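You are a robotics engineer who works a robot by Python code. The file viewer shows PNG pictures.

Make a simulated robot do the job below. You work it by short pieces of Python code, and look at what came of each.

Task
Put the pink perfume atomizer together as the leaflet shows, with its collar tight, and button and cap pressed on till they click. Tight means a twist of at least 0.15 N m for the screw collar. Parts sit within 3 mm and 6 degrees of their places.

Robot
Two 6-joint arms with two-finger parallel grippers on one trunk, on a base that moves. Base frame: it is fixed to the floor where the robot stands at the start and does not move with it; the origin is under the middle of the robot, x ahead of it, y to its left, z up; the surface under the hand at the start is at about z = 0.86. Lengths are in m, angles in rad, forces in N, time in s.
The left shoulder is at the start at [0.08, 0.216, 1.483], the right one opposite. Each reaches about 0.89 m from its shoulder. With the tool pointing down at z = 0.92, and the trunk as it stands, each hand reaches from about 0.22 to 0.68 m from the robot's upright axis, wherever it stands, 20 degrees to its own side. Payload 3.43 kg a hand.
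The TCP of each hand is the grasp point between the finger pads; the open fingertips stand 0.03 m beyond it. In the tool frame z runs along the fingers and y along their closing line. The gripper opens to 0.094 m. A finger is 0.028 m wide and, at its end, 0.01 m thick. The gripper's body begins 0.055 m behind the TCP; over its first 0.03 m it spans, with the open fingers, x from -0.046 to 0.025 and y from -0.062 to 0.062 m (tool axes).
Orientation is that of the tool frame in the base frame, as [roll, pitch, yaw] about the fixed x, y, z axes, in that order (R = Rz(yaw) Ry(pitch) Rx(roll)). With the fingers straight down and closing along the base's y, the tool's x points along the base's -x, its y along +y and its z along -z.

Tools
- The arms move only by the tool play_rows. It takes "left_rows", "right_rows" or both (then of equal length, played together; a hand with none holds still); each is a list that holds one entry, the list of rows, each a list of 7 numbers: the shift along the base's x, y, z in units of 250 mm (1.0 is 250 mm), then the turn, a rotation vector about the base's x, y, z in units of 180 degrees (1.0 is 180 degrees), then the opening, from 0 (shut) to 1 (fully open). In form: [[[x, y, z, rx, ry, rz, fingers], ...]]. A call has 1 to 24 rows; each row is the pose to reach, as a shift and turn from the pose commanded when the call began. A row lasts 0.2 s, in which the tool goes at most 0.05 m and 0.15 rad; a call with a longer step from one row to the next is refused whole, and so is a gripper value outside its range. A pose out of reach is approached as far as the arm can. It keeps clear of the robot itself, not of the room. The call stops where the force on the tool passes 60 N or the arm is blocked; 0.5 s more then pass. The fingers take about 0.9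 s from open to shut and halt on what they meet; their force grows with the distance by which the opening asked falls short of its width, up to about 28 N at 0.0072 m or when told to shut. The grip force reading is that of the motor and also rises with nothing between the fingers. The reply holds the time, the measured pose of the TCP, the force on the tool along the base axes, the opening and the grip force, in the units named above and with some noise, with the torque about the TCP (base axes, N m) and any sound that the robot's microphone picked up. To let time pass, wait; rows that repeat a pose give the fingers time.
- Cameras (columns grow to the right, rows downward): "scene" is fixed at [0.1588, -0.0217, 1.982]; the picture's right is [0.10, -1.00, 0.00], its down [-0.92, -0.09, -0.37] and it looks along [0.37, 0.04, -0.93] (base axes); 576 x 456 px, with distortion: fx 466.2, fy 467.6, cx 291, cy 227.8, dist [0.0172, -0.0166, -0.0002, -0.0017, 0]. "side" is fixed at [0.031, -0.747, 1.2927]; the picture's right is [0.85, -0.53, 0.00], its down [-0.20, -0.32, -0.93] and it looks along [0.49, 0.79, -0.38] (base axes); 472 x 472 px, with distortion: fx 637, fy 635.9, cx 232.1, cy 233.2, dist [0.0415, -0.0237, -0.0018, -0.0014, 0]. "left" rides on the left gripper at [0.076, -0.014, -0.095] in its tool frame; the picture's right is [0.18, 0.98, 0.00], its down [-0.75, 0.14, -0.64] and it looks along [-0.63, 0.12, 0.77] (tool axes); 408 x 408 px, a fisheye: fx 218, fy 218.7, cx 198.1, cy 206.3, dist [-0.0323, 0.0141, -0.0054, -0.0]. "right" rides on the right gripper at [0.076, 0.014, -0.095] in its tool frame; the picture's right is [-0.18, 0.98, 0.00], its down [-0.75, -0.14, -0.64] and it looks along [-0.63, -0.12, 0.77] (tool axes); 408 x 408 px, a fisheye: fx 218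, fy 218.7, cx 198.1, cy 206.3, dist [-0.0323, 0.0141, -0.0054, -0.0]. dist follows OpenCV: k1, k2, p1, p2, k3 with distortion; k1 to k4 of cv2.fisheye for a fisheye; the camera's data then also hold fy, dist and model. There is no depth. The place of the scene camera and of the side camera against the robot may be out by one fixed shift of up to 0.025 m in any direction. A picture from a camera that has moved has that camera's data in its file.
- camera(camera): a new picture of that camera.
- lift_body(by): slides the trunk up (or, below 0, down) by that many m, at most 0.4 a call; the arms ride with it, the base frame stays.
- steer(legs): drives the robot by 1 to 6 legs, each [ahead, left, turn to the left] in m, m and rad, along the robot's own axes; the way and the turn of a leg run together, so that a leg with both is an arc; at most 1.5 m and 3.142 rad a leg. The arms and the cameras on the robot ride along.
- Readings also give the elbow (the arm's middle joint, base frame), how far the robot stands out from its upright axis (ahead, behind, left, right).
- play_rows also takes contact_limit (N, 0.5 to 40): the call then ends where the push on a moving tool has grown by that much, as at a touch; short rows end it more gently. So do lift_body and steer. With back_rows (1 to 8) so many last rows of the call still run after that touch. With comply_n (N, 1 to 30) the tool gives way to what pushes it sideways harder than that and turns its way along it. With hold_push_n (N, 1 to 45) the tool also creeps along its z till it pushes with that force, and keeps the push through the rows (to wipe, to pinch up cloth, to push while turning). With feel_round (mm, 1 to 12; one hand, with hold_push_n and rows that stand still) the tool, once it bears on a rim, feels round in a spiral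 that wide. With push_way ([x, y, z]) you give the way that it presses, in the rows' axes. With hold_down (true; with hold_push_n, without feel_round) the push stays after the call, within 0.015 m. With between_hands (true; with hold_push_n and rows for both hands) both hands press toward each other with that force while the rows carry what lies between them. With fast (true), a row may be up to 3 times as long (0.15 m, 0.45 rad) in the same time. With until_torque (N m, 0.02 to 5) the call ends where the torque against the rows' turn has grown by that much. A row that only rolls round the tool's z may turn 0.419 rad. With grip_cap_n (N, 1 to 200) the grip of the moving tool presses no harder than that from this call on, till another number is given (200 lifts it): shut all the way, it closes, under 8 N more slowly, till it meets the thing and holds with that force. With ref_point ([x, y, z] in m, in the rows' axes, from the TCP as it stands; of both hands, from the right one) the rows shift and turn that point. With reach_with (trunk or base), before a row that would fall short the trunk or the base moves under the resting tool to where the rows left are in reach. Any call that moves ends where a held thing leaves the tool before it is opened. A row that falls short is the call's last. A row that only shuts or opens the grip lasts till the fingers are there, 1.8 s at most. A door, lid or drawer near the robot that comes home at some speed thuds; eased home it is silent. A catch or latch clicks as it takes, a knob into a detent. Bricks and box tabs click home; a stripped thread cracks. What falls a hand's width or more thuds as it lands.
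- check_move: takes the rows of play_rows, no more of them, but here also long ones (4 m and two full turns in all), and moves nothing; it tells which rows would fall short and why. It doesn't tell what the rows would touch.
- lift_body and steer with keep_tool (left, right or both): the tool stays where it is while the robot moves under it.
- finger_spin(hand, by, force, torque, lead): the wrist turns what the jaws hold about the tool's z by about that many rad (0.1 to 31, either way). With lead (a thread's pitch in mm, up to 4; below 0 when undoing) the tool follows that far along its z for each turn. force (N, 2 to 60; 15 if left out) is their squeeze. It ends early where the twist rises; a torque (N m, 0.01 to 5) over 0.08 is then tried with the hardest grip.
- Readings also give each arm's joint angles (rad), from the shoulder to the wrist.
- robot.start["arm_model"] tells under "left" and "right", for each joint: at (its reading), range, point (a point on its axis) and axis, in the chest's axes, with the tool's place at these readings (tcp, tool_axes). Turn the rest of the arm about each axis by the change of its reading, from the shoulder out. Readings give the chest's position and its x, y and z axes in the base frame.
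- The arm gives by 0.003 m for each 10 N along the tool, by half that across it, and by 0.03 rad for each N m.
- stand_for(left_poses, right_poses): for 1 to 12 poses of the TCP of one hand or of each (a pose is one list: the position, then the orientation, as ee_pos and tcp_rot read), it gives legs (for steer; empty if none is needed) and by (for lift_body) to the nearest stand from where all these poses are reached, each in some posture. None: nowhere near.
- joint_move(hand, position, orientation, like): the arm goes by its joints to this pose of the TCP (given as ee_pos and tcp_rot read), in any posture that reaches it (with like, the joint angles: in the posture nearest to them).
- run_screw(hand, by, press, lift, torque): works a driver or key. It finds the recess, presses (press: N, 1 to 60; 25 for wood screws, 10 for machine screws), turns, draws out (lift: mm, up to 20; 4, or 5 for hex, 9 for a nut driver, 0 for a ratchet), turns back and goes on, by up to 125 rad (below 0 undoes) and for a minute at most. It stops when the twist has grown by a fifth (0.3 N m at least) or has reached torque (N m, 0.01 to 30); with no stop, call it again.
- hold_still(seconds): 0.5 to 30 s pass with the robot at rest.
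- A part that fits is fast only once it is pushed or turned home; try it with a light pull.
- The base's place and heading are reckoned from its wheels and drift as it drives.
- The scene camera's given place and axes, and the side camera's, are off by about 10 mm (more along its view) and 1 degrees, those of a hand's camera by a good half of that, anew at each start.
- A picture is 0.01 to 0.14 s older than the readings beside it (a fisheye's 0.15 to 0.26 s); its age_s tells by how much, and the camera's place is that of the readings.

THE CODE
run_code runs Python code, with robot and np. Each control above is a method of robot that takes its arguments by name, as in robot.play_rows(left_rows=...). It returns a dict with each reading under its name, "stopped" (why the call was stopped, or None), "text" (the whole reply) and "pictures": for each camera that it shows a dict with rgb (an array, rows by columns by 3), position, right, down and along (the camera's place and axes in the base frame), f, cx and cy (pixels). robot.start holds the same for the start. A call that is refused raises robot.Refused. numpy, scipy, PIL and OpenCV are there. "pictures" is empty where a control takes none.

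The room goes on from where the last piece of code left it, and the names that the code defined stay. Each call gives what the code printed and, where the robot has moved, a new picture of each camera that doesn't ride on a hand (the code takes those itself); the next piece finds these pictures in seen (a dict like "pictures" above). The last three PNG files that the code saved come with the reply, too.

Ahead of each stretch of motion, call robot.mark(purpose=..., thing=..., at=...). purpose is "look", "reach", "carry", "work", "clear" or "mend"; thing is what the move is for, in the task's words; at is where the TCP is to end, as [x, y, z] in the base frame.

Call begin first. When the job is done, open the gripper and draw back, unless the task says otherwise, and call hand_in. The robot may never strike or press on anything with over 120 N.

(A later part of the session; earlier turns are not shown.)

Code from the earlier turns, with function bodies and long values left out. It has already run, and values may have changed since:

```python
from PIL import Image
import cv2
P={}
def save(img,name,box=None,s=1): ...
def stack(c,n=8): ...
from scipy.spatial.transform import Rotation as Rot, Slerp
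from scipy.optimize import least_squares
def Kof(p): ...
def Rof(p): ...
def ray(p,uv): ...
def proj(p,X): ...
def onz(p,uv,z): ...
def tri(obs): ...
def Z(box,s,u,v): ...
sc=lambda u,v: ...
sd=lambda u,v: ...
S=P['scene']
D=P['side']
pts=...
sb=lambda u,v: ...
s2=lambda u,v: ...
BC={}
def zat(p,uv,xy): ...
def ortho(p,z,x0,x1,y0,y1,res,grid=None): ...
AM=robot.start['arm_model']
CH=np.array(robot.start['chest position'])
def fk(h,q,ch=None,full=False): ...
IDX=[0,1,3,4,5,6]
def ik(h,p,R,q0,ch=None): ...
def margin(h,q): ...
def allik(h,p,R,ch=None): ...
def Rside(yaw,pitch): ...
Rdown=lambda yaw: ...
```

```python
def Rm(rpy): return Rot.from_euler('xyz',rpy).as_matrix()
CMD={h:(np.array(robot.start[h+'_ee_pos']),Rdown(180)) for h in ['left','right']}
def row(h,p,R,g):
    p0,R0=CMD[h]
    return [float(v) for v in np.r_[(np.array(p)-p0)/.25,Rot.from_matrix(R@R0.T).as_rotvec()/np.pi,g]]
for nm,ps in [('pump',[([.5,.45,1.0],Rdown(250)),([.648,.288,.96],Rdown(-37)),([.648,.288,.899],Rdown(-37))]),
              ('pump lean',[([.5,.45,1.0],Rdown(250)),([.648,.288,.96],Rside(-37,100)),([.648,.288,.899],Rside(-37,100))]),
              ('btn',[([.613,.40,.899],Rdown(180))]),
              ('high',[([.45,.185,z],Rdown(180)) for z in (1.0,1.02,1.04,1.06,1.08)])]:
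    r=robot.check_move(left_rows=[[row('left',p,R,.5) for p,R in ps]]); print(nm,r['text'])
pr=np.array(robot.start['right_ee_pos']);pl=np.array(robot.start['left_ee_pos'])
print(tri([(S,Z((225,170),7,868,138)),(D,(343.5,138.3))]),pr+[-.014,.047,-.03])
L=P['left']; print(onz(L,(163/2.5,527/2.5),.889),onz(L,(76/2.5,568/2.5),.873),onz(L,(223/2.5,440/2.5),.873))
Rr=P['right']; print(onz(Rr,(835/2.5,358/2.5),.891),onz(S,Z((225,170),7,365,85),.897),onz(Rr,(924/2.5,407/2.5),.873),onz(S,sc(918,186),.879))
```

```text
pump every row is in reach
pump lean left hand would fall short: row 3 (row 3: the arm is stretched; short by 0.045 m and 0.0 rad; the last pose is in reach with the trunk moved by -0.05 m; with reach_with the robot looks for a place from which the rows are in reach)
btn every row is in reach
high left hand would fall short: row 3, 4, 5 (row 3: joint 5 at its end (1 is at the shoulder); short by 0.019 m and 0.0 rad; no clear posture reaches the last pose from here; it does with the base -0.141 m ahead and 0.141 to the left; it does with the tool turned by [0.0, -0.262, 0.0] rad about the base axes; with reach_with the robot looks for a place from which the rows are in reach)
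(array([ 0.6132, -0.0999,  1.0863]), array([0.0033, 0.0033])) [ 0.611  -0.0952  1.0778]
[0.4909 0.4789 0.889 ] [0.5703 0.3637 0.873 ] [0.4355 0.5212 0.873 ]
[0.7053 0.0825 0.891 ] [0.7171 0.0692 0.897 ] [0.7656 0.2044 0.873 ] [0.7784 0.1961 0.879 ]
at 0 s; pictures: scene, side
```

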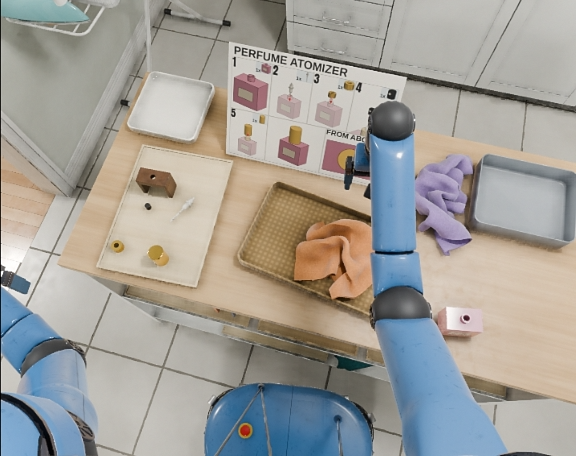

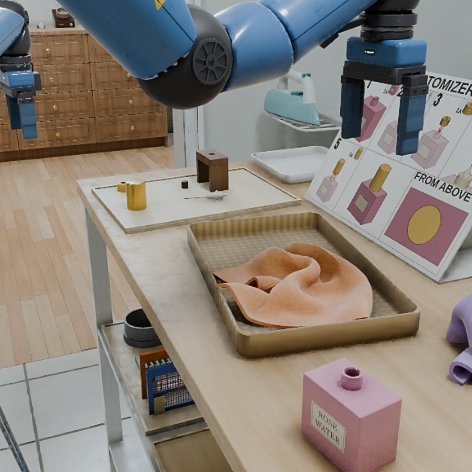

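```python
r=robot.camera(camera='right'); print(r['text'])
q0=np.array(robot.start['right_joint angles'])
pre=np.array([.305,-.377,.945]); Rp=Rside(0,10)
qs=allik('right',pre,Rp); print(qs)
q1=[q for q in qs if q[4]>0 and q[0]>0][0]
for s in np.linspace(0,1,11):
    p,R,pts=fk('right',q0+(q1-q0)*s,full=True)
    print(round(s,1),p,'tip',p+.03*R[:,2],'cam',p+R@[.09,.014,-.09],'wrist',pts[5],'elb',pts[3])
print(allik('right',[.355,-.377,.915],Rp))
print(allik('right',[.432,.162,.915],Rside(68,10)))
A=np.array([robot.camera(camera='right')['pictures']['right']['position'] for i in range(10)]); print(A.mean(0),A.std(0))
```

```text
taken
[array([-1.7067, -1.0522,  0.    ,  1.5997, -1.3642, -1.4916, -0.5439]), array([ 1.4353, -0.4258,  0.    ,  1.5998, -1.6821,  1.3799, -1.945 ]), array([ 1.4353, -0.4257,  0.    ,  1.5998,  1.4596, -1.3796,  1.1967])]
0.0 [ 0.6251 -0.1431  1.1074] tip [ 0.6251 -0.1431  1.0774] cam [ 0.535  -0.1291  1.1973] wrist [ 0.625  -0.1431  1.3124] elb [ 0.3238 -0.1834  1.2132]
0.1 [ 0.6027 -0.2005  1.0594] tip [ 0.6021 -0.1964  1.0297] cam [ 0.5196 -0.1806  1.1547] wrist [ 0.6069 -0.2284  1.2625] elb [ 0.2959 -0.221   1.1888]
0.2 [ 0.5714 -0.2483  1.0185] tip [ 0.5713 -0.2399  0.9897] cam [ 0.4962 -0.2242  1.1194] wrist [ 0.5716 -0.3055  1.2154] elb [ 0.2607 -0.2487  1.1677]
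0.3 [ 0.5347 -0.2857  0.9853] tip [ 0.5366 -0.2732  0.9581] cam [ 0.4681 -0.2599  1.0916] wrist [ 0.5219 -0.3705  1.1715] elb [ 0.2209 -0.2649  1.1501]
0.4 [ 0.4961 -0.3133  0.9601] tip [ 0.5013 -0.2976  0.9351] cam [ 0.4379 -0.2887  1.0715] wrist [ 0.4611 -0.4207  1.1312] elb [ 0.1797 -0.2691  1.1363]
0.5 [ 0.4584 -0.3328  0.9427] tip [ 0.4679 -0.315   0.9205] cam [ 0.4072 -0.3126  1.0583] wrist [ 0.3936 -0.454   1.0948] elb [ 0.1405 -0.2612  1.1263]
0.6 [ 0.4232 -0.3462  0.9327] tip [ 0.4377 -0.3282  0.9137] cam [ 0.3763 -0.3332  1.0511] wrist [ 0.3236 -0.4696  1.0627] elb [ 0.1064 -0.2423  1.1204]
0.7 [ 0.391  -0.356   0.9291] tip [ 0.4108 -0.3396  0.9136] cam [ 0.3445 -0.3518  1.0484] wrist [ 0.2557 -0.4678  1.0351] elb [ 0.0799 -0.2142  1.1186]
0.8 [ 0.3613 -0.3638  0.9308] tip [ 0.3858 -0.3512  0.9189] cam [ 0.3105 -0.3687  1.0483] wrist [ 0.194  -0.4501  1.0121] elb [ 0.0635 -0.1793  1.1208]
0.9 [ 0.3331 -0.3708  0.9366] tip [ 0.361  -0.3638  0.9282] cam [ 0.2732 -0.3825  1.0491] wrist [ 0.1422 -0.4188  0.9939] elb [ 0.0584 -0.1405  1.1272]
1.0 [ 0.305 -0.377  0.945] tip [ 0.3345 -0.377   0.9398] cam [ 0.232  -0.391   1.0493] wrist [ 0.1031 -0.377   0.9807] elb [ 0.0654 -0.101   1.1375]
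[array([ 1.1508, -0.3473,  0.    ,  1.4405, -1.5373,  1.1193, -2.0188]), array([-1.9912, -0.9879,  0.    ,  1.4407,  2.0236,  1.5905,  2.7305]), array([ 1.1509, -0.3472,  0.    ,  1.4405,  1.6042, -1.119 ,  1.1229]), array([-1.9911, -0.9877,  0.    ,  1.4404, -1.118 , -1.5901, -0.4109])]
[array([-0.6058,  0.0823,  0.    ,  1.0284, -1.2008,  0.6187, -2.1287]), array([-0.6057,  0.0823,  0.    ,  1.0283,  1.9408, -0.6185,  1.013 ])]
[ 0.5469 -0.1291  1.2018] [0. 0. 0.]
at 0 s; pictures: none, as the robot has not moved
```

```python
from scipy.interpolate import PchipInterpolator, CubicSpline
def curve(ps,Rs,gs,ts=None,N=400):
    ps=np.array(ps,float)
    if ts is None:
        d=[max(np.linalg.norm(ps[i+1]-ps[i])/.05,Rot.from_matrix(Rs[i+1]@Rs[i].T).magnitude()/.15,1e-3) for i in range(len(ps)-1)]
        ts=np.r_[0,np.cumsum(np.array(d)**.7)]
    ts=np.array(ts,float); u=np.linspace(ts[0],ts[-1],N)
    return PchipInterpolator(ts,ps)(u),Slerp(ts,Rot.from_matrix(np.array(Rs)))(u).as_matrix(),np.interp(u,ts,gs)
def sample(C,v=.045,w=.142,n=None,ease=(.5,.8),ease_end=(.35,.7)):
    p,R,g=C
    d=np.maximum(np.linalg.norm(np.diff(p,axis=0),axis=1)/v,Rot.from_matrix(R[1:]@R[:-1].transpose(0,2,1)).magnitude()/w)+1e-9
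    s=np.r_[0,np.cumsum(d)]
    def wts(n):
        a=np.ones(n)
        for i,e in enumerate(ease):
            if i<n:a[i]=min(a[i],e)
        for i,e in enumerate(ease_end):
            if i<n:a[-1-i]=min(a[-1-i],e)
        return a
    if n is None:
        n=1
        while wts(n).sum()<s[-1]: n+=1
    a=wts(n); t=np.minimum(np.cumsum(a)/a.sum()*s[-1],s[-1])
    Rr=Slerp(s,Rot.from_matrix(R))(t).as_matrix()
    return [(np.array([np.interp(x,s,p[:,k]) for k in range(3)]),Rr[i],float(np.interp(x,s,g))) for i,x in enumerate(t)]
def trace(h,poses,q,ch,every=1):
    for i,(p,R,g) in enumerate(poses):
        q,e=ik(h,p,R,q,ch)
        if i%every==0 or i==len(poses)-1:
            w=g*.047+.012
            low=min((p+R@[a,b,c])[2] for a,b,c in [(a,b,.03) for a in(-.014,.014) for b in(-w,w)]+[(a,b,-.055) for a in(-.046,.025) for b in(-.062,.062)]+[(.095,0,-.085)])
            print(i,p.round(3),'low',round(low,3),q.round(2),'m',round(margin(h,q),2),'e',round(e,4))
    return q
ch=CH+[0,0,-.1]
p0=CMD['right'][0]+[0,0,-.1]; R0=Rdown(180)
pre=np.array([.382,-.445,.972]); Rp=Rside(90,10)
print(Rot.from_matrix(Rp@R0.T).magnitude())
mid=Slerp([0,1],Rot.from_matrix([R0,Rp]))(.6).as_matrix()
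poses=sample(curve([p0,[.46,-.385,1.02],pre],[R0,mid,Rp],[1,1,1],[0,.6,1]))
trace('right',poses,q0,ch)
```

```text
1.9967351576351917
0 [ 0.614 -0.161  1.01 ] low 0.977 [-0.09  0.62  0.    1.4   0.05 -2.05  0.15] m -0.05 e 0.0
1 [ 0.596 -0.191  1.013] low 0.976 [-0.01  0.6   0.    1.45  0.12 -2.13  0.18] m -0.12 e 0.0
2 [ 0.575 -0.226  1.015] low 0.974 [ 0.09  0.58  0.    1.47  0.22 -2.21  0.23] m -0.21 e 0.0
3 [ 0.555 -0.259  1.017] low 0.973 [ 0.19  0.57  0.    1.48  0.31 -2.28  0.28] m -0.28 e 0.0
4 [ 0.535 -0.289  1.018] low 0.972 [ 0.29  0.56  0.    1.47  0.4  -2.34  0.34] m -0.34 e 0.0
5 [ 0.517 -0.317  1.019] low 0.971 [ 0.38  0.56  0.    1.44  0.49 -2.39  0.41] m -0.39 e 0.0
6 [ 0.499 -0.341  1.02 ] low 0.971 [ 0.46  0.56  0.    1.4   0.58 -2.44  0.48] m -0.43 e 0.0
7 [ 0.481 -0.362  1.02 ] low 0.972 [ 0.54  0.56  0.    1.35  0.67 -2.47  0.57] m -0.46 e 0.0
8 [ 0.465 -0.38   1.02 ] low 0.974 [ 0.61  0.56  0.    1.3   0.76 -2.5   0.66] m -0.49 e 0.0
9 [ 0.449 -0.395  1.019] low 0.975 [ 0.67  0.56  0.    1.25  0.84 -2.51  0.75] m -0.51 e 0.0
10 [ 0.434 -0.409  1.014] low 0.974 [ 0.74  0.56  0.    1.19  0.92 -2.52  0.84] m -0.51 e 0.0
11 [ 0.42  -0.421  1.006] low 0.97 [ 0.8   0.55  0.    1.12  0.97 -2.52  0.92] m -0.51 e 0.0
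12 [ 0.407 -0.432  0.996] low 0.963 [ 0.85  0.55  0.    1.05  1.02 -2.5   0.98] m -0.5 e 0.0
13 [ 0.394 -0.44   0.985] low 0.95 [ 0.91  0.55  0.    0.97  1.06 -2.48  1.04] m -0.48 e 0.0
14 [ 0.386 -0.444  0.976] low 0.941 [ 0.94  0.54  0.    0.91  1.08 -2.47  1.08] m -0.46 e 0.0
15 [ 0.382 -0.445  0.972] low 0.936 [ 0.96  0.54  0.    0.89  1.1  -2.46  1.11] m -0.45 e 0.0
at 0 s; pictures: none, as the robot has not moved
```

```python
Rp=Rside(0,10)
for pre in ([.31,-.377,.95],[.33,-.377,.975],[.355,-.377,.915]):
    print(pre,robot.check_move(right_rows=[[row('right',pre,Rp,1)]])['text'])
e=lambda R:list(Rot.from_matrix(R).as_euler('xyz'))
for ps in ([[.355,-.377,.915]],[[.355,-.377,.915],[.33,-.377,.975]],[[.355,-.377,.915],[.31,-.377,.94]]):
    print(robot.stand_for(right_poses=[p+e(Rp) for p in ps])['text'])
```

```text
[0.31, -0.377, 0.95] right hand would fall short: row 1 (row 1: the arm would meet the robot's body; short by 0.139 m and 1.03 rad; the last pose is in reach with the trunk moved by -0.75 m; with reach_with the robot looks for a place from which the rows are in reach)
[0.33, -0.377, 0.975] right hand would fall short: row 1 (row 1: the arm would meet the robot's body; short by 0.123 m and 0.96 rad; the last pose is in reach with the trunk moved by -0.7 m; with reach_with the robot looks for a place from which the rows are in reach)
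[0.355, -0.377, 0.915] right hand would fall short: row 1 (row 1: the arm would meet the robot's body; short by 0.098 m and 0.75 rad; the last pose is in reach with the trunk moved by -0.75 m; with reach_with the robot looks for a place from which the rows are in reach)
legs: [[0.0, -0.15, 0.0]]
by: 0.0
legs: [[0.0, -0.075, 0.0], [0.0, 0.0, 0.262]]
by: 0.0
legs: [[0.0, -0.075, 0.0], [0.0, 0.0, 0.262]]
by: 0.0
at 0 s; pictures: scene, side
```

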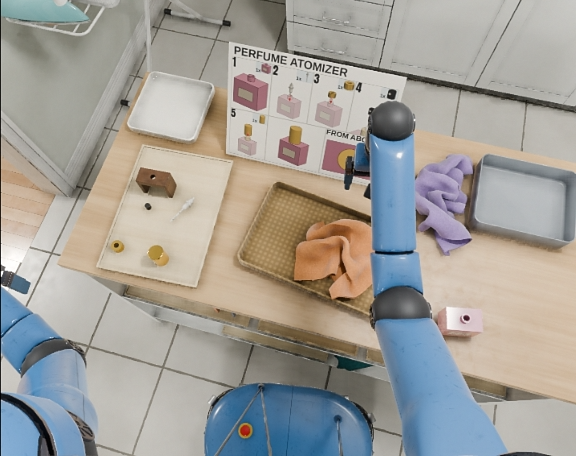

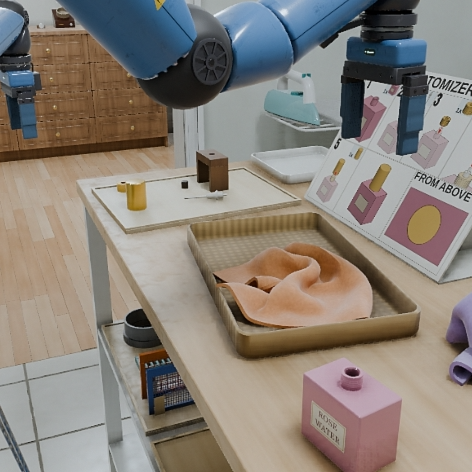

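```python
print(robot.stand_for(right_poses=[[.432,.15,.915]+e(Rside(75,12))],left_poses=[[.42,.195,.965]+e(Rside(-37,7)),[.42,.195,1.04]+e(Rside(-37,7))])['text'])
print(robot.stand_for(right_poses=[[.432,.15,.915]+e(Rside(75,12))])['text'])
for yw in (-37,-55,-70): print(yw,robot.stand_for(left_poses=[[.425,.2,.965]+e(Rside(yw,7)),[.425,.2,1.04]+e(Rside(yw,7))])['text'])
LAST=robot.start; G={'left':1.,'right':1.}; LOG=[]
def meas(h,r=None):
    r=r or LAST; return np.array(r[h+'_ee_pos']),Rm(r[h+'_tcp_rot'])
def show(r,hs):
    keep=[l for l in r['text'].split('\n') if not any(l.startswith(k) for k in ['left_','right_','trunk travel','robot x','stands out','chest axes']) or any(l.startswith(h) and 'elbow' not in l for h in hs)]
    print(' | '.join(keep))
def play(h,poses,quiet=False,**kw):
    global LAST
    for i in range(0,len(poses),24):
        ch_=poses[i:i+24]
        r=robot.play_rows(**{h+'_rows':[[row(h,*x) for x in ch_]]},**kw); LAST=r; LOG.append(r)
        G[h]=ch_[-1][2]
        if r['stopped'] or 'hold_push_n' in kw or 'comply_n' in kw:
            CMD[h]=meas(h); break
        CMD[h]=(np.array(ch_[-1][0]),ch_[-1][1])
    if not quiet:
        show(r,[h]); p,R=meas(h); print('stopped:',r['stopped'],'err',p-poses[-1][0],Rot.from_matrix(R@poses[-1][1].T).as_rotvec())
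    return r
def plan(h,wps,ts=None,**kw):
    return sample(curve([CMD[h][0]]+[w[0] for w in wps],[CMD[h][1]]+[w[1] for w in wps],[G[h]]+[w[2] for w in wps],ts),**kw)
def chk(h,poses):
    idx=np.unique(np.linspace(0,len(poses)-1,min(24,len(poses))).round().astype(int))
    t=robot.check_move(**{h+'_rows':[[row(h,*poses[i]) for i in idx]]})['text']; print(len(poses),'rows:',t); return t.startswith('every')
def tr(h,poses,every=1): return trace(h,poses,np.array(LAST[h+'_joint angles']),np.array(LAST['chest position']),every)
poses=plan('right',[([.5,-.26,1.03],Rdown(135),1),([.382,-.377,.988],Rdown(90),1)])
tr('right',poses,2)
if chk('right',poses):
    robot.mark(purpose='reach',thing='pink bottle',at=[.382,-.377,.93])
    r=play('right',poses); print(r['pictures'].keys())
    RP=[stack('right',4)]; RP[0]['tcp']=meas('right'); save(RP[0]['rgb'],'a.png',None,3)
```

```text
legs: [[0.0, 0.075, 0.0]]
by: -0.1
legs: []
by: -0.1
-37 legs: [[0.0, 0.075, 0.0]]
by: 0.0
-55 legs: []
by: -0.1
-70 legs: []
by: -0.1
0 [ 0.614 -0.153  1.099] low 1.069 [-0.12  0.59  0.    1.42 -0.   -2.01  0.19] m -0.0 e 0.0
2 [ 0.573 -0.19   1.071] low 1.041 [-0.05  0.45  0.    1.57 -0.   -2.02  0.37] m -0.01 e 0.0
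4 [ 0.53  -0.232  1.045] low 1.015 [ 0.03  0.31  0.    1.7  -0.   -2.01  0.56] m -0.0 e 0.0
6 [ 0.487 -0.273  1.024] low 0.994 [ 0.14  0.19  0.    1.8  -0.   -1.99  0.73] m 0.02 e 0.0
8 [ 0.445 -0.314  1.007] low 0.977 [ 0.26  0.09  0.    1.87 -0.   -1.96  0.88] m 0.05 e 0.0
10 [ 0.403 -0.355  0.993] low 0.963 [ 0.41  0.01  0.    1.92 -0.   -1.93  1.02] m 0.08 e 0.0
12 [ 0.382 -0.377  0.988] low 0.958 [ 0.49 -0.02  0.    1.94 -0.   -1.92  1.08] m 0.09 e 0.0
13 rows: every row is in reach
t: 3.0 | right_ee_pos: [0.3797, -0.3772, 0.9866] | right_tcp_rot: [3.138, 0.001, 1.567] | right_force: [0.5, -0.4, -0.5] | right_torque: [0.0, 0.01, -0.02] | right_grip_width: 0.094 | right_grip_force: 0.0 | right_joint angles: [0.496, -0.023, 0.0, 1.943, 0.0, -1.915, 1.079] | right joints allow a turn about the tool's z of: [1.92, -4.014] | chest position: [0.0012, -0.0003, 1.4827]
stopped: None err [-0.0023 -0.0002 -0.0014] [-0.001  -0.0036 -0.0038]
dict_keys([])
at 3 s; pictures: scene, side, a.png
```

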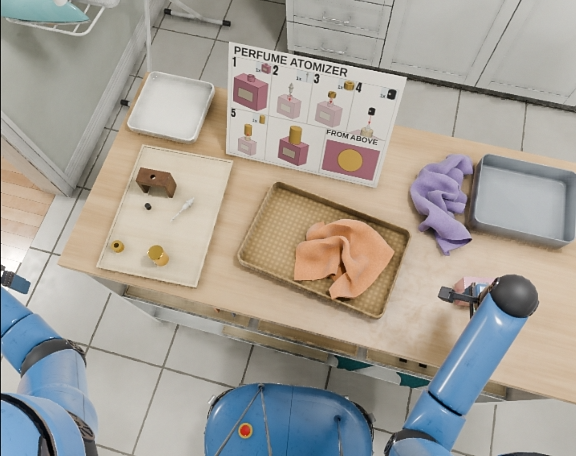

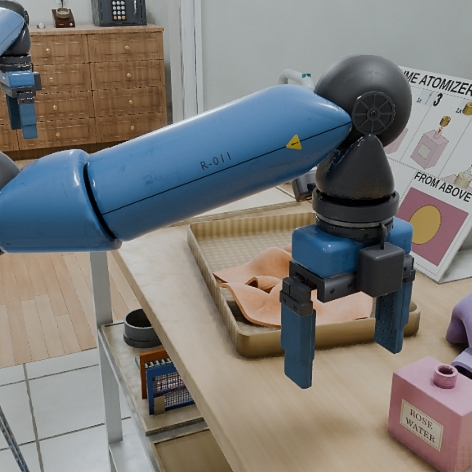

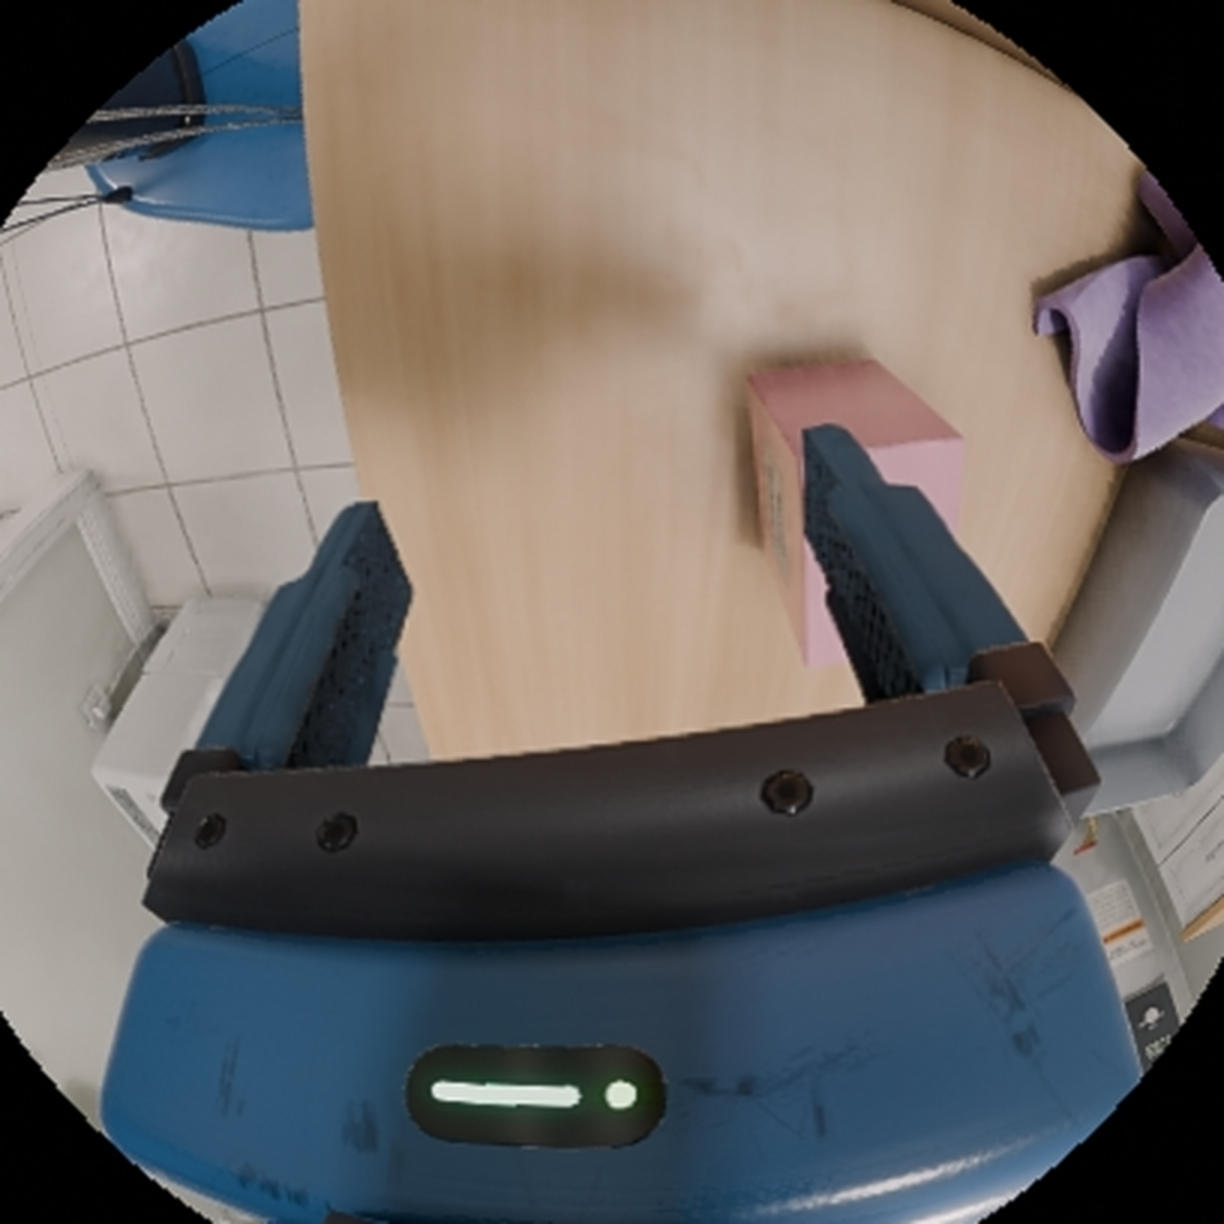

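```python
print(LAST['text'])
S1=stack('scene');D1=stack('side')
save(S1['rgb'],'a.png',(300,65,410,190),9)
save(D1['rgb'],'b.png',(270,300,472,472),6)
c3=lambda u,v:Z((0,0),3,u,v)
for u,z in [((748,377),.861),((872,360),.861),((963,437),.933),((808,665),.933)]: print(onz(RP[0],c3(*u),z))
print(onz(D1,(446,370),.9546))
```

```text
t: 3.0
left_ee_pos: [0.3543, 0.6511, 0.9988]
left_tcp_rot: [-3.141, 0.0, -3.141]
left_force: [0.0, 0.6, 0.4]
left_torque: [-0.04, 0.03, 0.0]
left_grip_width: 0.0942
left_grip_force: 0.0
left_joint angles: [1.009, 0.466, 0.0, 1.312, 0.0, -1.778, -1.009]
left_elbow: [0.1825, 0.3834, 1.1768]
right_ee_pos: [0.3797, -0.3772, 0.9866]
right_tcp_rot: [3.138, 0.001, 1.567]
right_force: [0.5, -0.4, -0.5]
right_torque: [0.0, 0.01, -0.02]
right_grip_width: 0.094
right_grip_force: 0.0
right_joint angles: [0.496, -0.023, 0.0, 1.943, 0.0, -1.915, 1.079]
right_elbow: [0.107, -0.2277, 1.1176]
right joints allow a turn about the tool's z of: [1.92, -4.014]
trunk travel left (down, up): [-0.814, 0.026]
robot x, y, heading: [-0.0001, 0.0016, -0.001]
stands out: [0.442, 0.332, 0.713, 0.429]
chest position: [0.0012, -0.0003, 1.4827]
chest axes: [[1.0, 0.0, -0.0001], [0.0, 1.0, 0.0], [0.0001, 0.0, 1.0]]
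[ 0.4348 -0.3835  0.861 ]
[ 0.483  -0.3814  0.861 ]
[ 0.4828 -0.3795  0.933 ]
[ 0.4368 -0.4569  0.933 ]
[ 0.4598 -0.4273  0.9546]
at 3 s; pictures: a.png, b.png
```

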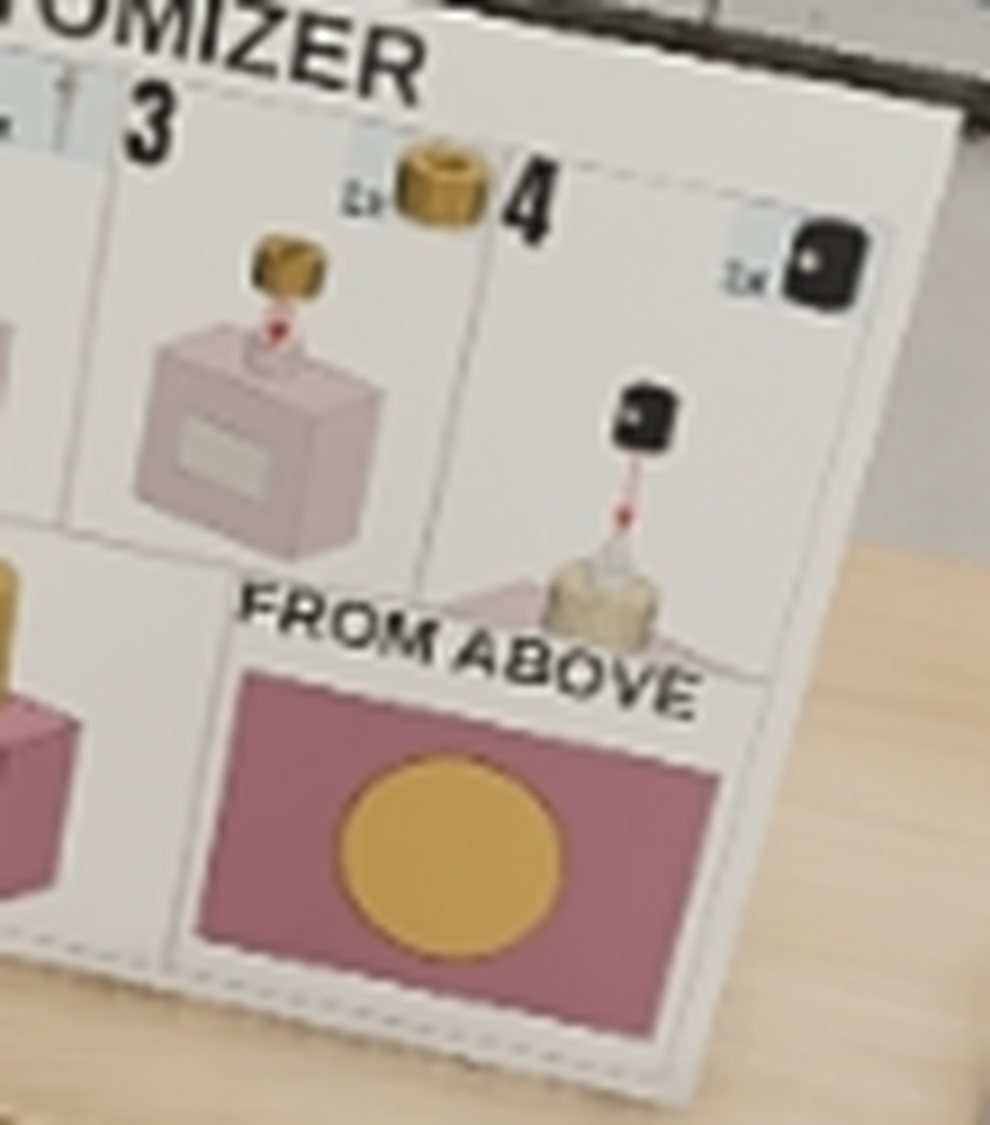

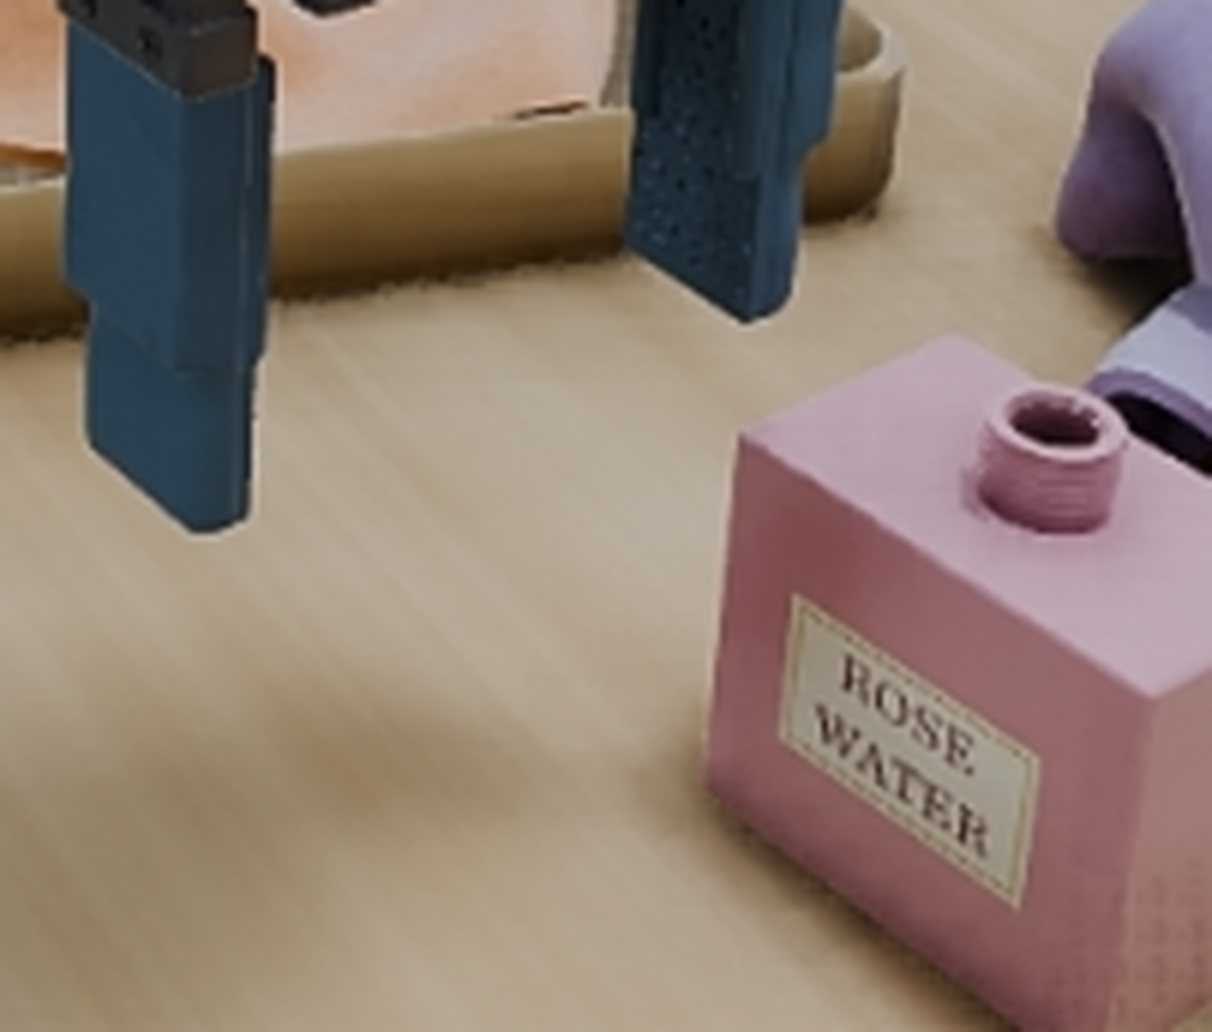

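```python
s3=lambda u,v:Z((270,300),6,u,v)
for u in [(742,437),(955,333),(1153,698)]: print(onz(D1,s3(*u),.9393))
for u in [(150,235),(470,98),(602,586)]: print('old',onz(D,sb(*u),.9393))
def test(h,wps,label=''):
    poses=plan(h,wps); 
    q=np.array(LAST[h+'_joint angles'])
    for p,R,g in poses: q,er=ik(h,p,R,q,np.array(LAST['chest position']))
    print(label,q.round(2),'elb',fk(h,q,np.array(LAST['chest position']),True)[2][3].round(3),end=' '); return chk(h,poses)
for pt in (10,20):
    test('right',[([.43,-.4,1.0],Rside(40,60),1),([.43,-.419,.96],Rside(0,30),1),([.43,-.419,.915],Rside(0,pt),1),([.37,-.419,.93],Rside(0,pt),1)],'front%d'%pt)
for yw,pt in [(75,12),(90,15),(65,12)]:
    test('right',[([.45,-.1,.98],Rside(yw,80),1),([.44,.18,.93],Rside(yw,70),1),([.432,.15,.915],Rside(yw,pt),1)],'hold%d'%yw)
for yw in (-37,-55,-70,-90):
    test('left',[([.5,.45,1.0],Rdown(250),1),([.648,.288,.96],Rdown(-37),1),([.55,.25,1.03],Rside(yw,45),1),([.425,.2,1.04],Rside(yw,7),1),([.425,.2,.965],Rside(yw,7),1)],'ins%d'%yw)
```

```text
[ 0.4332 -0.3894  0.9393]
[ 0.4851 -0.3861  0.9393]
[ 0.4364 -0.467   0.9393]
old [ 0.3584 -0.3464  0.9393]
old [ 0.4103 -0.3439  0.9393]
old [ 0.3599 -0.4233  0.9393]
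front10 [ 1.17 -0.26  0.    1.43  1.56 -1.13  1.21] elb [ 0.058 -0.163  1.123] 19 rows: right hand would fall short: row 18, 19 (row 18: the arm would meet the robot's body; short by 0.011 m and 0.0 rad; the last pose is in reach with the trunk moved by -0.35 m; with reach_with the robot looks for a place from which the rows are in reach)
front20 [ 1.13 -0.29  0.    1.58  1.32 -1.07  1.43] elb [ 0.051 -0.153  1.125] 18 rows: right hand would fall short: row 17, 18 (row 17: the arm would meet the robot's body; short by 0.028 m and 0.0 rad; the last pose is in reach with the trunk moved by -0.3 m; with reach_with the robot looks for a place from which the rows are in reach)
hold75 [-0.52  0.1   0.    1.03  1.72 -0.78  1.16] elb [ 0.145 -0.179  1.126] 22 rows: every row is in reach
hold90 [-0.45  0.23  0.    0.89  1.51 -1.06  1.2 ] elb [ 0.188 -0.165  1.139] 22 rows: every row is in reach
hold65 [-0.61  0.03  0.    1.11  1.88 -0.54  1.09] elb [ 0.122 -0.188  1.122] 22 rows: every row is in reach
ins-37 [ 0.53 -0.32  0.    1.56  1.58 -1.16  1.27] elb [0.014 0.176 1.127] 32 rows: left hand would fall short: row 22, 23, 24 (row 22: the arm would meet the robot's body; short by 0.02 m and 0.157 rad; the last pose is in reach with the trunk moved by -0.3 m; with reach_with the robot looks for a place from which the rows are in reach)
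ins-55 [ 0.59 -0.15  0.    1.42  1.46 -1.51  1.28] elb [0.065 0.205 1.119] 32 rows: every row is in reach
ins-70 [ 0.57 -0.01  0.    1.27  1.39 -1.74  1.24] elb [0.11  0.234 1.12 ] 33 rows: every row is in reach
ins-90 [ 0.5   0.2   0.    1.02  1.26 -1.99  1.12] elb [0.175 0.267 1.135] 34 rows: left hand would fall short: row 21, 22, 23 (row 21: joint 5 at its end (1 is at the shoulder); short by 0.024 m and 0.087 rad; another posture of the arm reaches the last pose; with reach_with the robot looks for a place from which the rows are in reach)
at 3 s; pictures: scene, side
```

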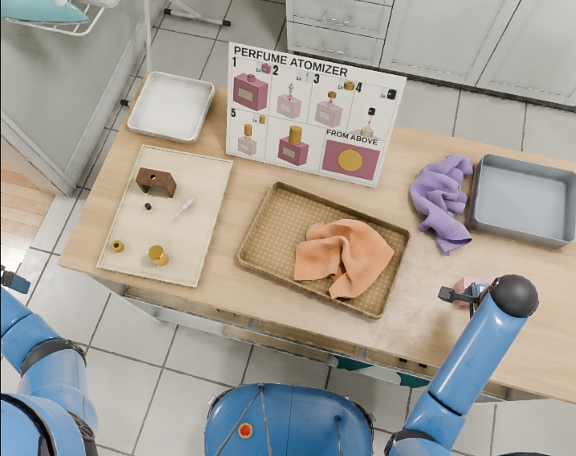

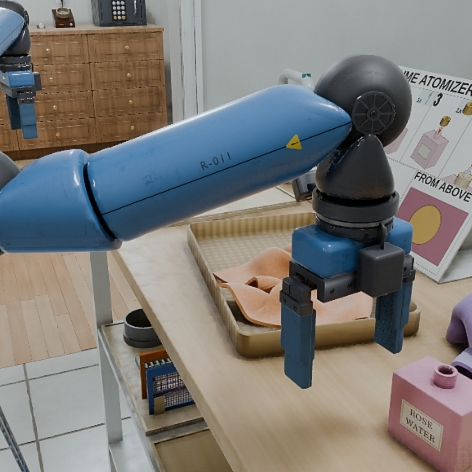

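```python
def handpts(g):
    w=g*.047; pts=[]
    for s in(-1,1):
        for a in(-.014,0,.014):
            for c in np.linspace(-.055,.03,10):
                for t in (0,.01 if c>0 else .014): pts.append([a,s*(w+t),c])
    for a in (-.025,0,.025):
        for b in np.linspace(-.06,.06,7):
            for c in (-.055,-.08,-.1): pts.append([a,b,c])
    for b in (-.02,.02):
        for c in (-.06,-.1): pts.append([-.046,b,c])
    return np.array(pts)
def boxdist(X,c,yaw,half):
    Y=(X-c)@Rot.from_euler('z',yaw,degrees=True).as_matrix(); return np.linalg.norm(np.maximum(np.abs(Y)-half,0),axis=1).min()
BOT=np.array([.457,-.42,.897])
poses=plan('right',[([.385,-.395,.985],Rside(50,62),1),([.393,-.415,.97],Rside(15,25),1),([.397,-.422,.945],Rside(2,10),1)])
print([round(boxdist(p+handpts(g)@R.T,BOT,2,[.025,.04,.036]),3) for p,R,g in poses])
print([round(boxdist(p+handpts(g)@R.T,BOT,2,[.01,.01,.052]),3) for p,R,g in poses])
tr('right',poses,3)
if chk('right',poses):
    robot.mark(purpose='reach',thing='pink bottle',at=[.43,-.421,.915])
    r=play('right',poses)
    RP.append(stack('right',4)); RP[-1]['tcp']=meas('right'); save(RP[-1]['rgb'],'a.png',None,3)
```

```text
[np.float64(0.025), np.float64(0.025), np.float64(0.025), np.float64(0.024), np.float64(0.023), np.float64(0.021), np.float64(0.019), np.float64(0.02), np.float64(0.02), np.float64(0.019), np.float64(0.018), np.float64(0.016), np.float64(0.014), np.float64(0.012), np.float64(0.008), np.float64(0.009), np.float64(0.011)]
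[np.float64(0.02), np.float64(0.017), np.float64(0.014), np.float64(0.014), np.float64(0.014), np.float64(0.013), np.float64(0.013), np.float64(0.015), np.float64(0.016), np.float64(0.019), np.float64(0.021), np.float64(0.024), np.float64(0.027), np.float64(0.032), np.float64(0.036), np.float64(0.04), np.float64(0.041)]
0 [ 0.382 -0.378  0.988] low 0.957 [ 0.52 -0.01  0.    1.93  0.04 -1.92  1.12] m 0.09 e 0.0
3 [ 0.383 -0.386  0.987] low 0.952 [ 0.66 -0.    0.    1.89  0.28 -1.91  1.36] m 0.09 e 0.0
6 [ 0.385 -0.395  0.985] low 0.952 [ 0.81 -0.01  0.    1.84  0.51 -1.85  1.6 ] m 0.16 e 0.0
9 [ 0.388 -0.405  0.98 ] low 0.946 [ 0.96 -0.1   0.    1.81  0.79 -1.62  1.64] m 0.39 e 0.0
12 [ 0.392 -0.414  0.972] low 0.945 [ 1.07 -0.18  0.    1.7   1.09 -1.37  1.61] m 0.64 e 0.0
15 [ 0.396 -0.421  0.949] low 0.915 [ 1.08 -0.23  0.    1.5   1.48 -1.11  1.33] m 0.78 e 0.0
16 [ 0.397 -0.422  0.945] low 0.909 [ 1.08 -0.23  0.    1.46  1.55 -1.08  1.28] m 0.79 e 0.0
17 rows: right hand would fall short: row 16, 17 (row 16: the arm would meet the robot's body; short by 0.006 m and 0.07 rad; the last pose is in reach with the trunk moved by -0.3 m; with reach_with the robot looks for a place from which the rows are in reach)
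at 3 s; pictures: scene, side
```

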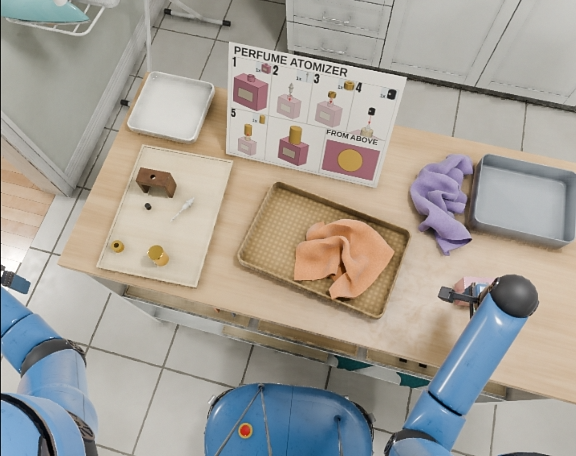

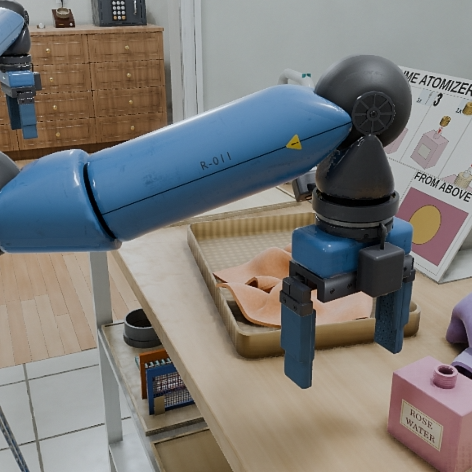

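```python
w1=[([.397,-.395,.997],Rside(50,60),1),([.417,-.415,.988],Rside(15,25),1),([.428,-.421,.968],Rside(2,10),1)]
w2=[([.43,-.421,.915],Rside(2,10),1),([.45,-.41,.975],Rside(10,10),0),([.51,-.2,.995],Rside(42,10),0),([.46,.08,.985],Rside(65,10),0),([.432,.162,.96],Rside(68,10),0),([.432,.162,.915],Rside(68,10),0)]
ok=test('right',w1+w2)
tr('right',plan('right',w1+w2),2)
poses=plan('right',w1)
print(np.array([boxdist(p+handpts(g)@R.T,BOT,2,[.025,.04,.036]) for p,R,g in poses]))
print(np.array([boxdist(p+handpts(g)@R.T,BOT,2,[.01,.01,.052]) for p,R,g in poses]))
if chk('right',poses) and ok:
    robot.mark(purpose='reach',thing='pink bottle',at=[.43,-.421,.915])
    r=play('right',poses)
    RP.append(stack('right',4)); RP[-1]['tcp']=meas('right'); save(RP[-1]['rgb'],'a.png',None,3)
```

```text
[-0.61  0.08  0.    1.03  1.94 -0.62  1.01] elb [ 0.136 -0.178  1.125] 34 rows: every row is in reach
0 [ 0.383 -0.378  0.989] low 0.958 [ 0.52 -0.01  0.    1.93  0.05 -1.93  1.12] m 0.08 e 0.0
2 [ 0.387 -0.383  0.993] low 0.959 [ 0.61  0.01  0.    1.91  0.21 -1.94  1.28] m 0.07 e 0.0
4 [ 0.392 -0.389  0.996] low 0.961 [ 0.71  0.02  0.    1.87  0.39 -1.92  1.46] m 0.09 e 0.0
6 [ 0.397 -0.395  0.997] low 0.964 [ 0.8   0.02  0.    1.84  0.56 -1.86  1.63] m 0.15 e 0.0
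8 [ 0.403 -0.402  0.996] low 0.962 [ 0.9  -0.05  0.    1.82  0.74 -1.69  1.69] m 0.32 e 0.0
10 [ 0.41  -0.409  0.993] low 0.961 [ 0.97 -0.11  0.    1.78  0.92 -1.5   1.7 ] m 0.51 e 0.0
12 [ 0.417 -0.415  0.988] low 0.963 [ 1.01 -0.17  0.    1.72  1.12 -1.29  1.68] m 0.72 e 0.0
14 [ 0.427 -0.421  0.974] low 0.942 [ 0.98 -0.21  0.    1.58  1.42 -1.04  1.46] m 0.88 e 0.0
16 [ 0.433 -0.42   0.925] low 0.889 [ 0.97 -0.14  0.    1.31  1.61 -1.02  1.21] m 0.9 e 0.0
18 [ 0.462 -0.391  0.982] low 0.946 [ 0.89 -0.12  0.    1.48  1.47 -1.15  1.42] m 0.86 e 0.0
20 [ 0.492 -0.308  0.991] low 0.956 [ 0.68 -0.12  0.    1.51  1.46 -1.15  1.46] m 0.85 e 0.0
22 [ 0.509 -0.222  0.995] low 0.959 [ 0.46 -0.12  0.    1.52  1.45 -1.12  1.47] m 0.89 e 0.0
24 [ 0.505 -0.133  0.994] low 0.959 [ 0.23 -0.13  0.    1.54  1.46 -1.04  1.48] m 0.97 e 0.0
26 [ 0.49  -0.046  0.992] low 0.956 [-0.02 -0.14  0.    1.54  1.48 -0.91  1.49] m 1.01 e 0.0
28 [0.47  0.04  0.988] low 0.952 [-0.27 -0.11  0.    1.49  1.51 -0.79  1.48] m 1.04 e 0.0
30 [0.446 0.124 0.978] low 0.943 [-0.5  -0.04  0.    1.39  1.57 -0.64  1.44] m 1.11 e 0.0
32 [0.432 0.162 0.93 ] low 0.895 [-0.61  0.05  0.    1.12  1.86 -0.6   1.12] m 1.01 e 0.0
33 [0.432 0.162 0.915] low 0.879 [-0.61  0.08  0.    1.03  1.94 -0.62  1.01] m 0.92 e 0.0
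[0.0265 0.0284 0.0303 0.0315 0.032  0.0319 0.0312 0.0322 0.033  0.0332 0.0328 0.0319 0.0305 0.0287 0.0238 0.0195 0.0175]
[0.0206 0.018  0.0164 0.0166 0.017  0.0168 0.0159 0.0172 0.0187 0.0194 0.0213 0.024  0.0268 0.0302 0.0333 0.0356 0.037 ]
17 rows: every row is in reach
t: 6.8 | right_ee_pos: [0.426, -0.4213, 0.9679] | right_tcp_rot: [-3.139, -1.397, 0.031] | right_force: [-0.6, 0.7, 0.0] | right_torque: [0.0, -0.01, -0.02] | right_grip_width: 0.094 | right_grip_force: 0.0 | right_joint angles: [0.972, -0.213, 0.0, 1.524, 1.534, -0.983, 1.374] | right joints allow a turn about the tool's z of: [1.571, -4.363] | chest position: [0.0012, -0.0002, 1.4827]
stopped: None err [-0.002  -0.0003 -0.0001] [ 0.0005 -0.0007 -0.0014]
at 7 s; pictures: scene, side, a.png
```

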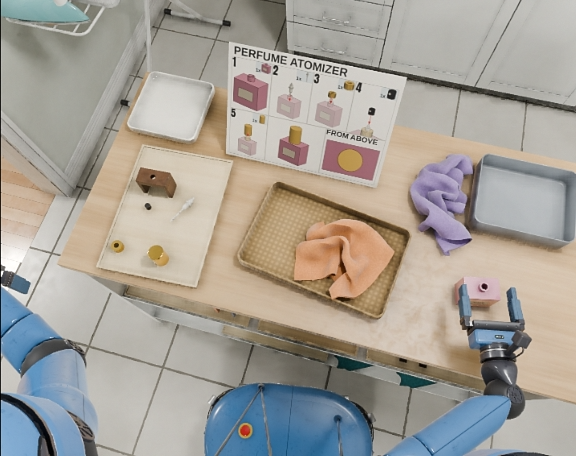

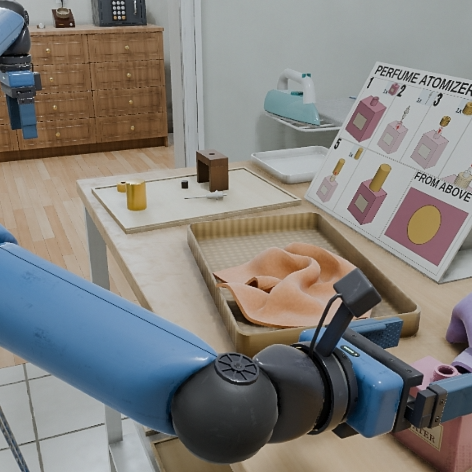

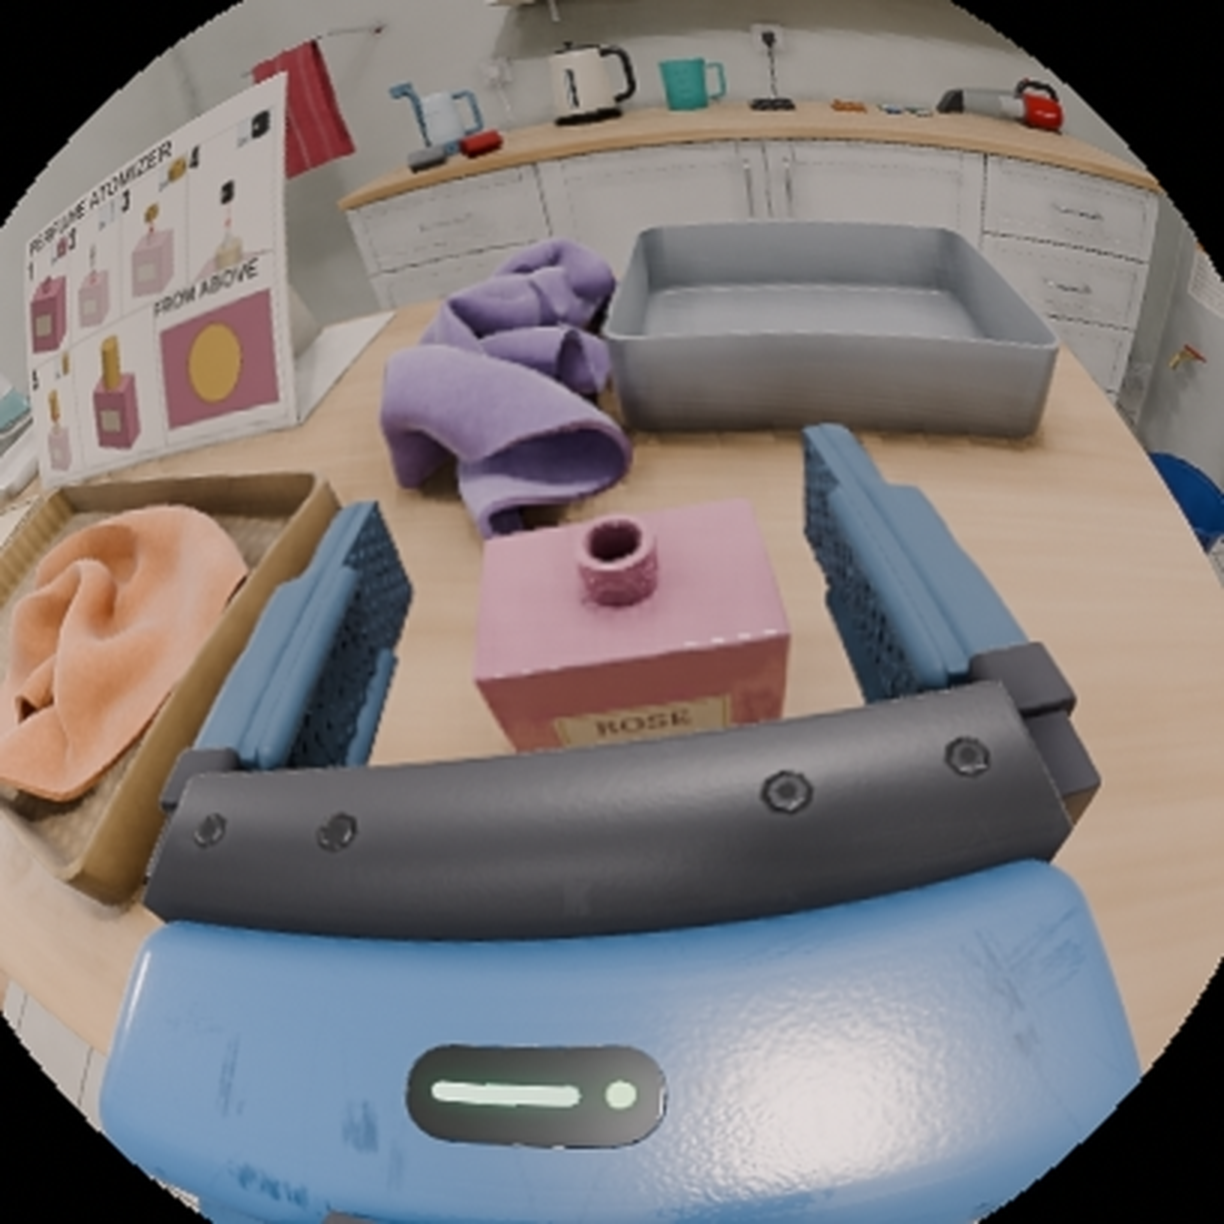

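```python
def zoom(img,box,s,name=None,gamma=1.,step=10):
    im=np.array(Image.fromarray(img).crop(box).resize(((box[2]-box[0])*s,(box[3]-box[1])*s),Image.BICUBIC))
    if gamma!=1: im=(255*(im/255.)**gamma).astype(np.uint8)
    if name: Image.fromarray(im).save(name)
    return im
zoom(RP[1]['rgb'],(105,130,305,260),7,'a.png',.7)
zoom(P['left']['rgb'],(95,135,295,265),7,'b.png',.6)
def totool(p,X):
    t,R=p['tcp']; return (X-t)@R
def toolray(p,uv):
    o,d=ray(p,uv); t,R=p['tcp']; return R.T@(o-t),R.T@d
p=RP[1]; print(totool(p,p['position']),totool(RP[0],RP[0]['position']))
for u in [(376,501),(413,592),(803,432),(806,537)]:
    o,d=toolray(p,c3(*u)); print(o+d*(.03-o[2])/d[2])
for u in [(475,681),(790,632),(749,501),(484,541)]: print(onz(p,c3(*u),.933))
print(tri([(RP[0],c3(963,437)),(p,c3(484,541))]),tri([(RP[0],c3(808,665)),(p,c3(790,632))]))
```

```text
[ 0.0766  0.0143 -0.0954] [ 0.0757  0.0146 -0.0956]
[ 0.0171 -0.0477  0.03  ]
[-0.0095 -0.048   0.03  ]
[0.0164 0.048  0.03  ]
[-0.0108  0.0484  0.03  ]
[ 0.4383 -0.3838  0.933 ]
[ 0.4426 -0.463   0.933 ]
[ 0.4923 -0.4607  0.933 ]
[ 0.4902 -0.3801  0.933 ]
(array([ 0.4847, -0.3805,  0.9345]), array([0.0027, 0.0027])) (array([ 0.44  , -0.4616,  0.9316]), array([0.0032, 0.0032]))
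at 7 s; pictures: a.png, b.png
```

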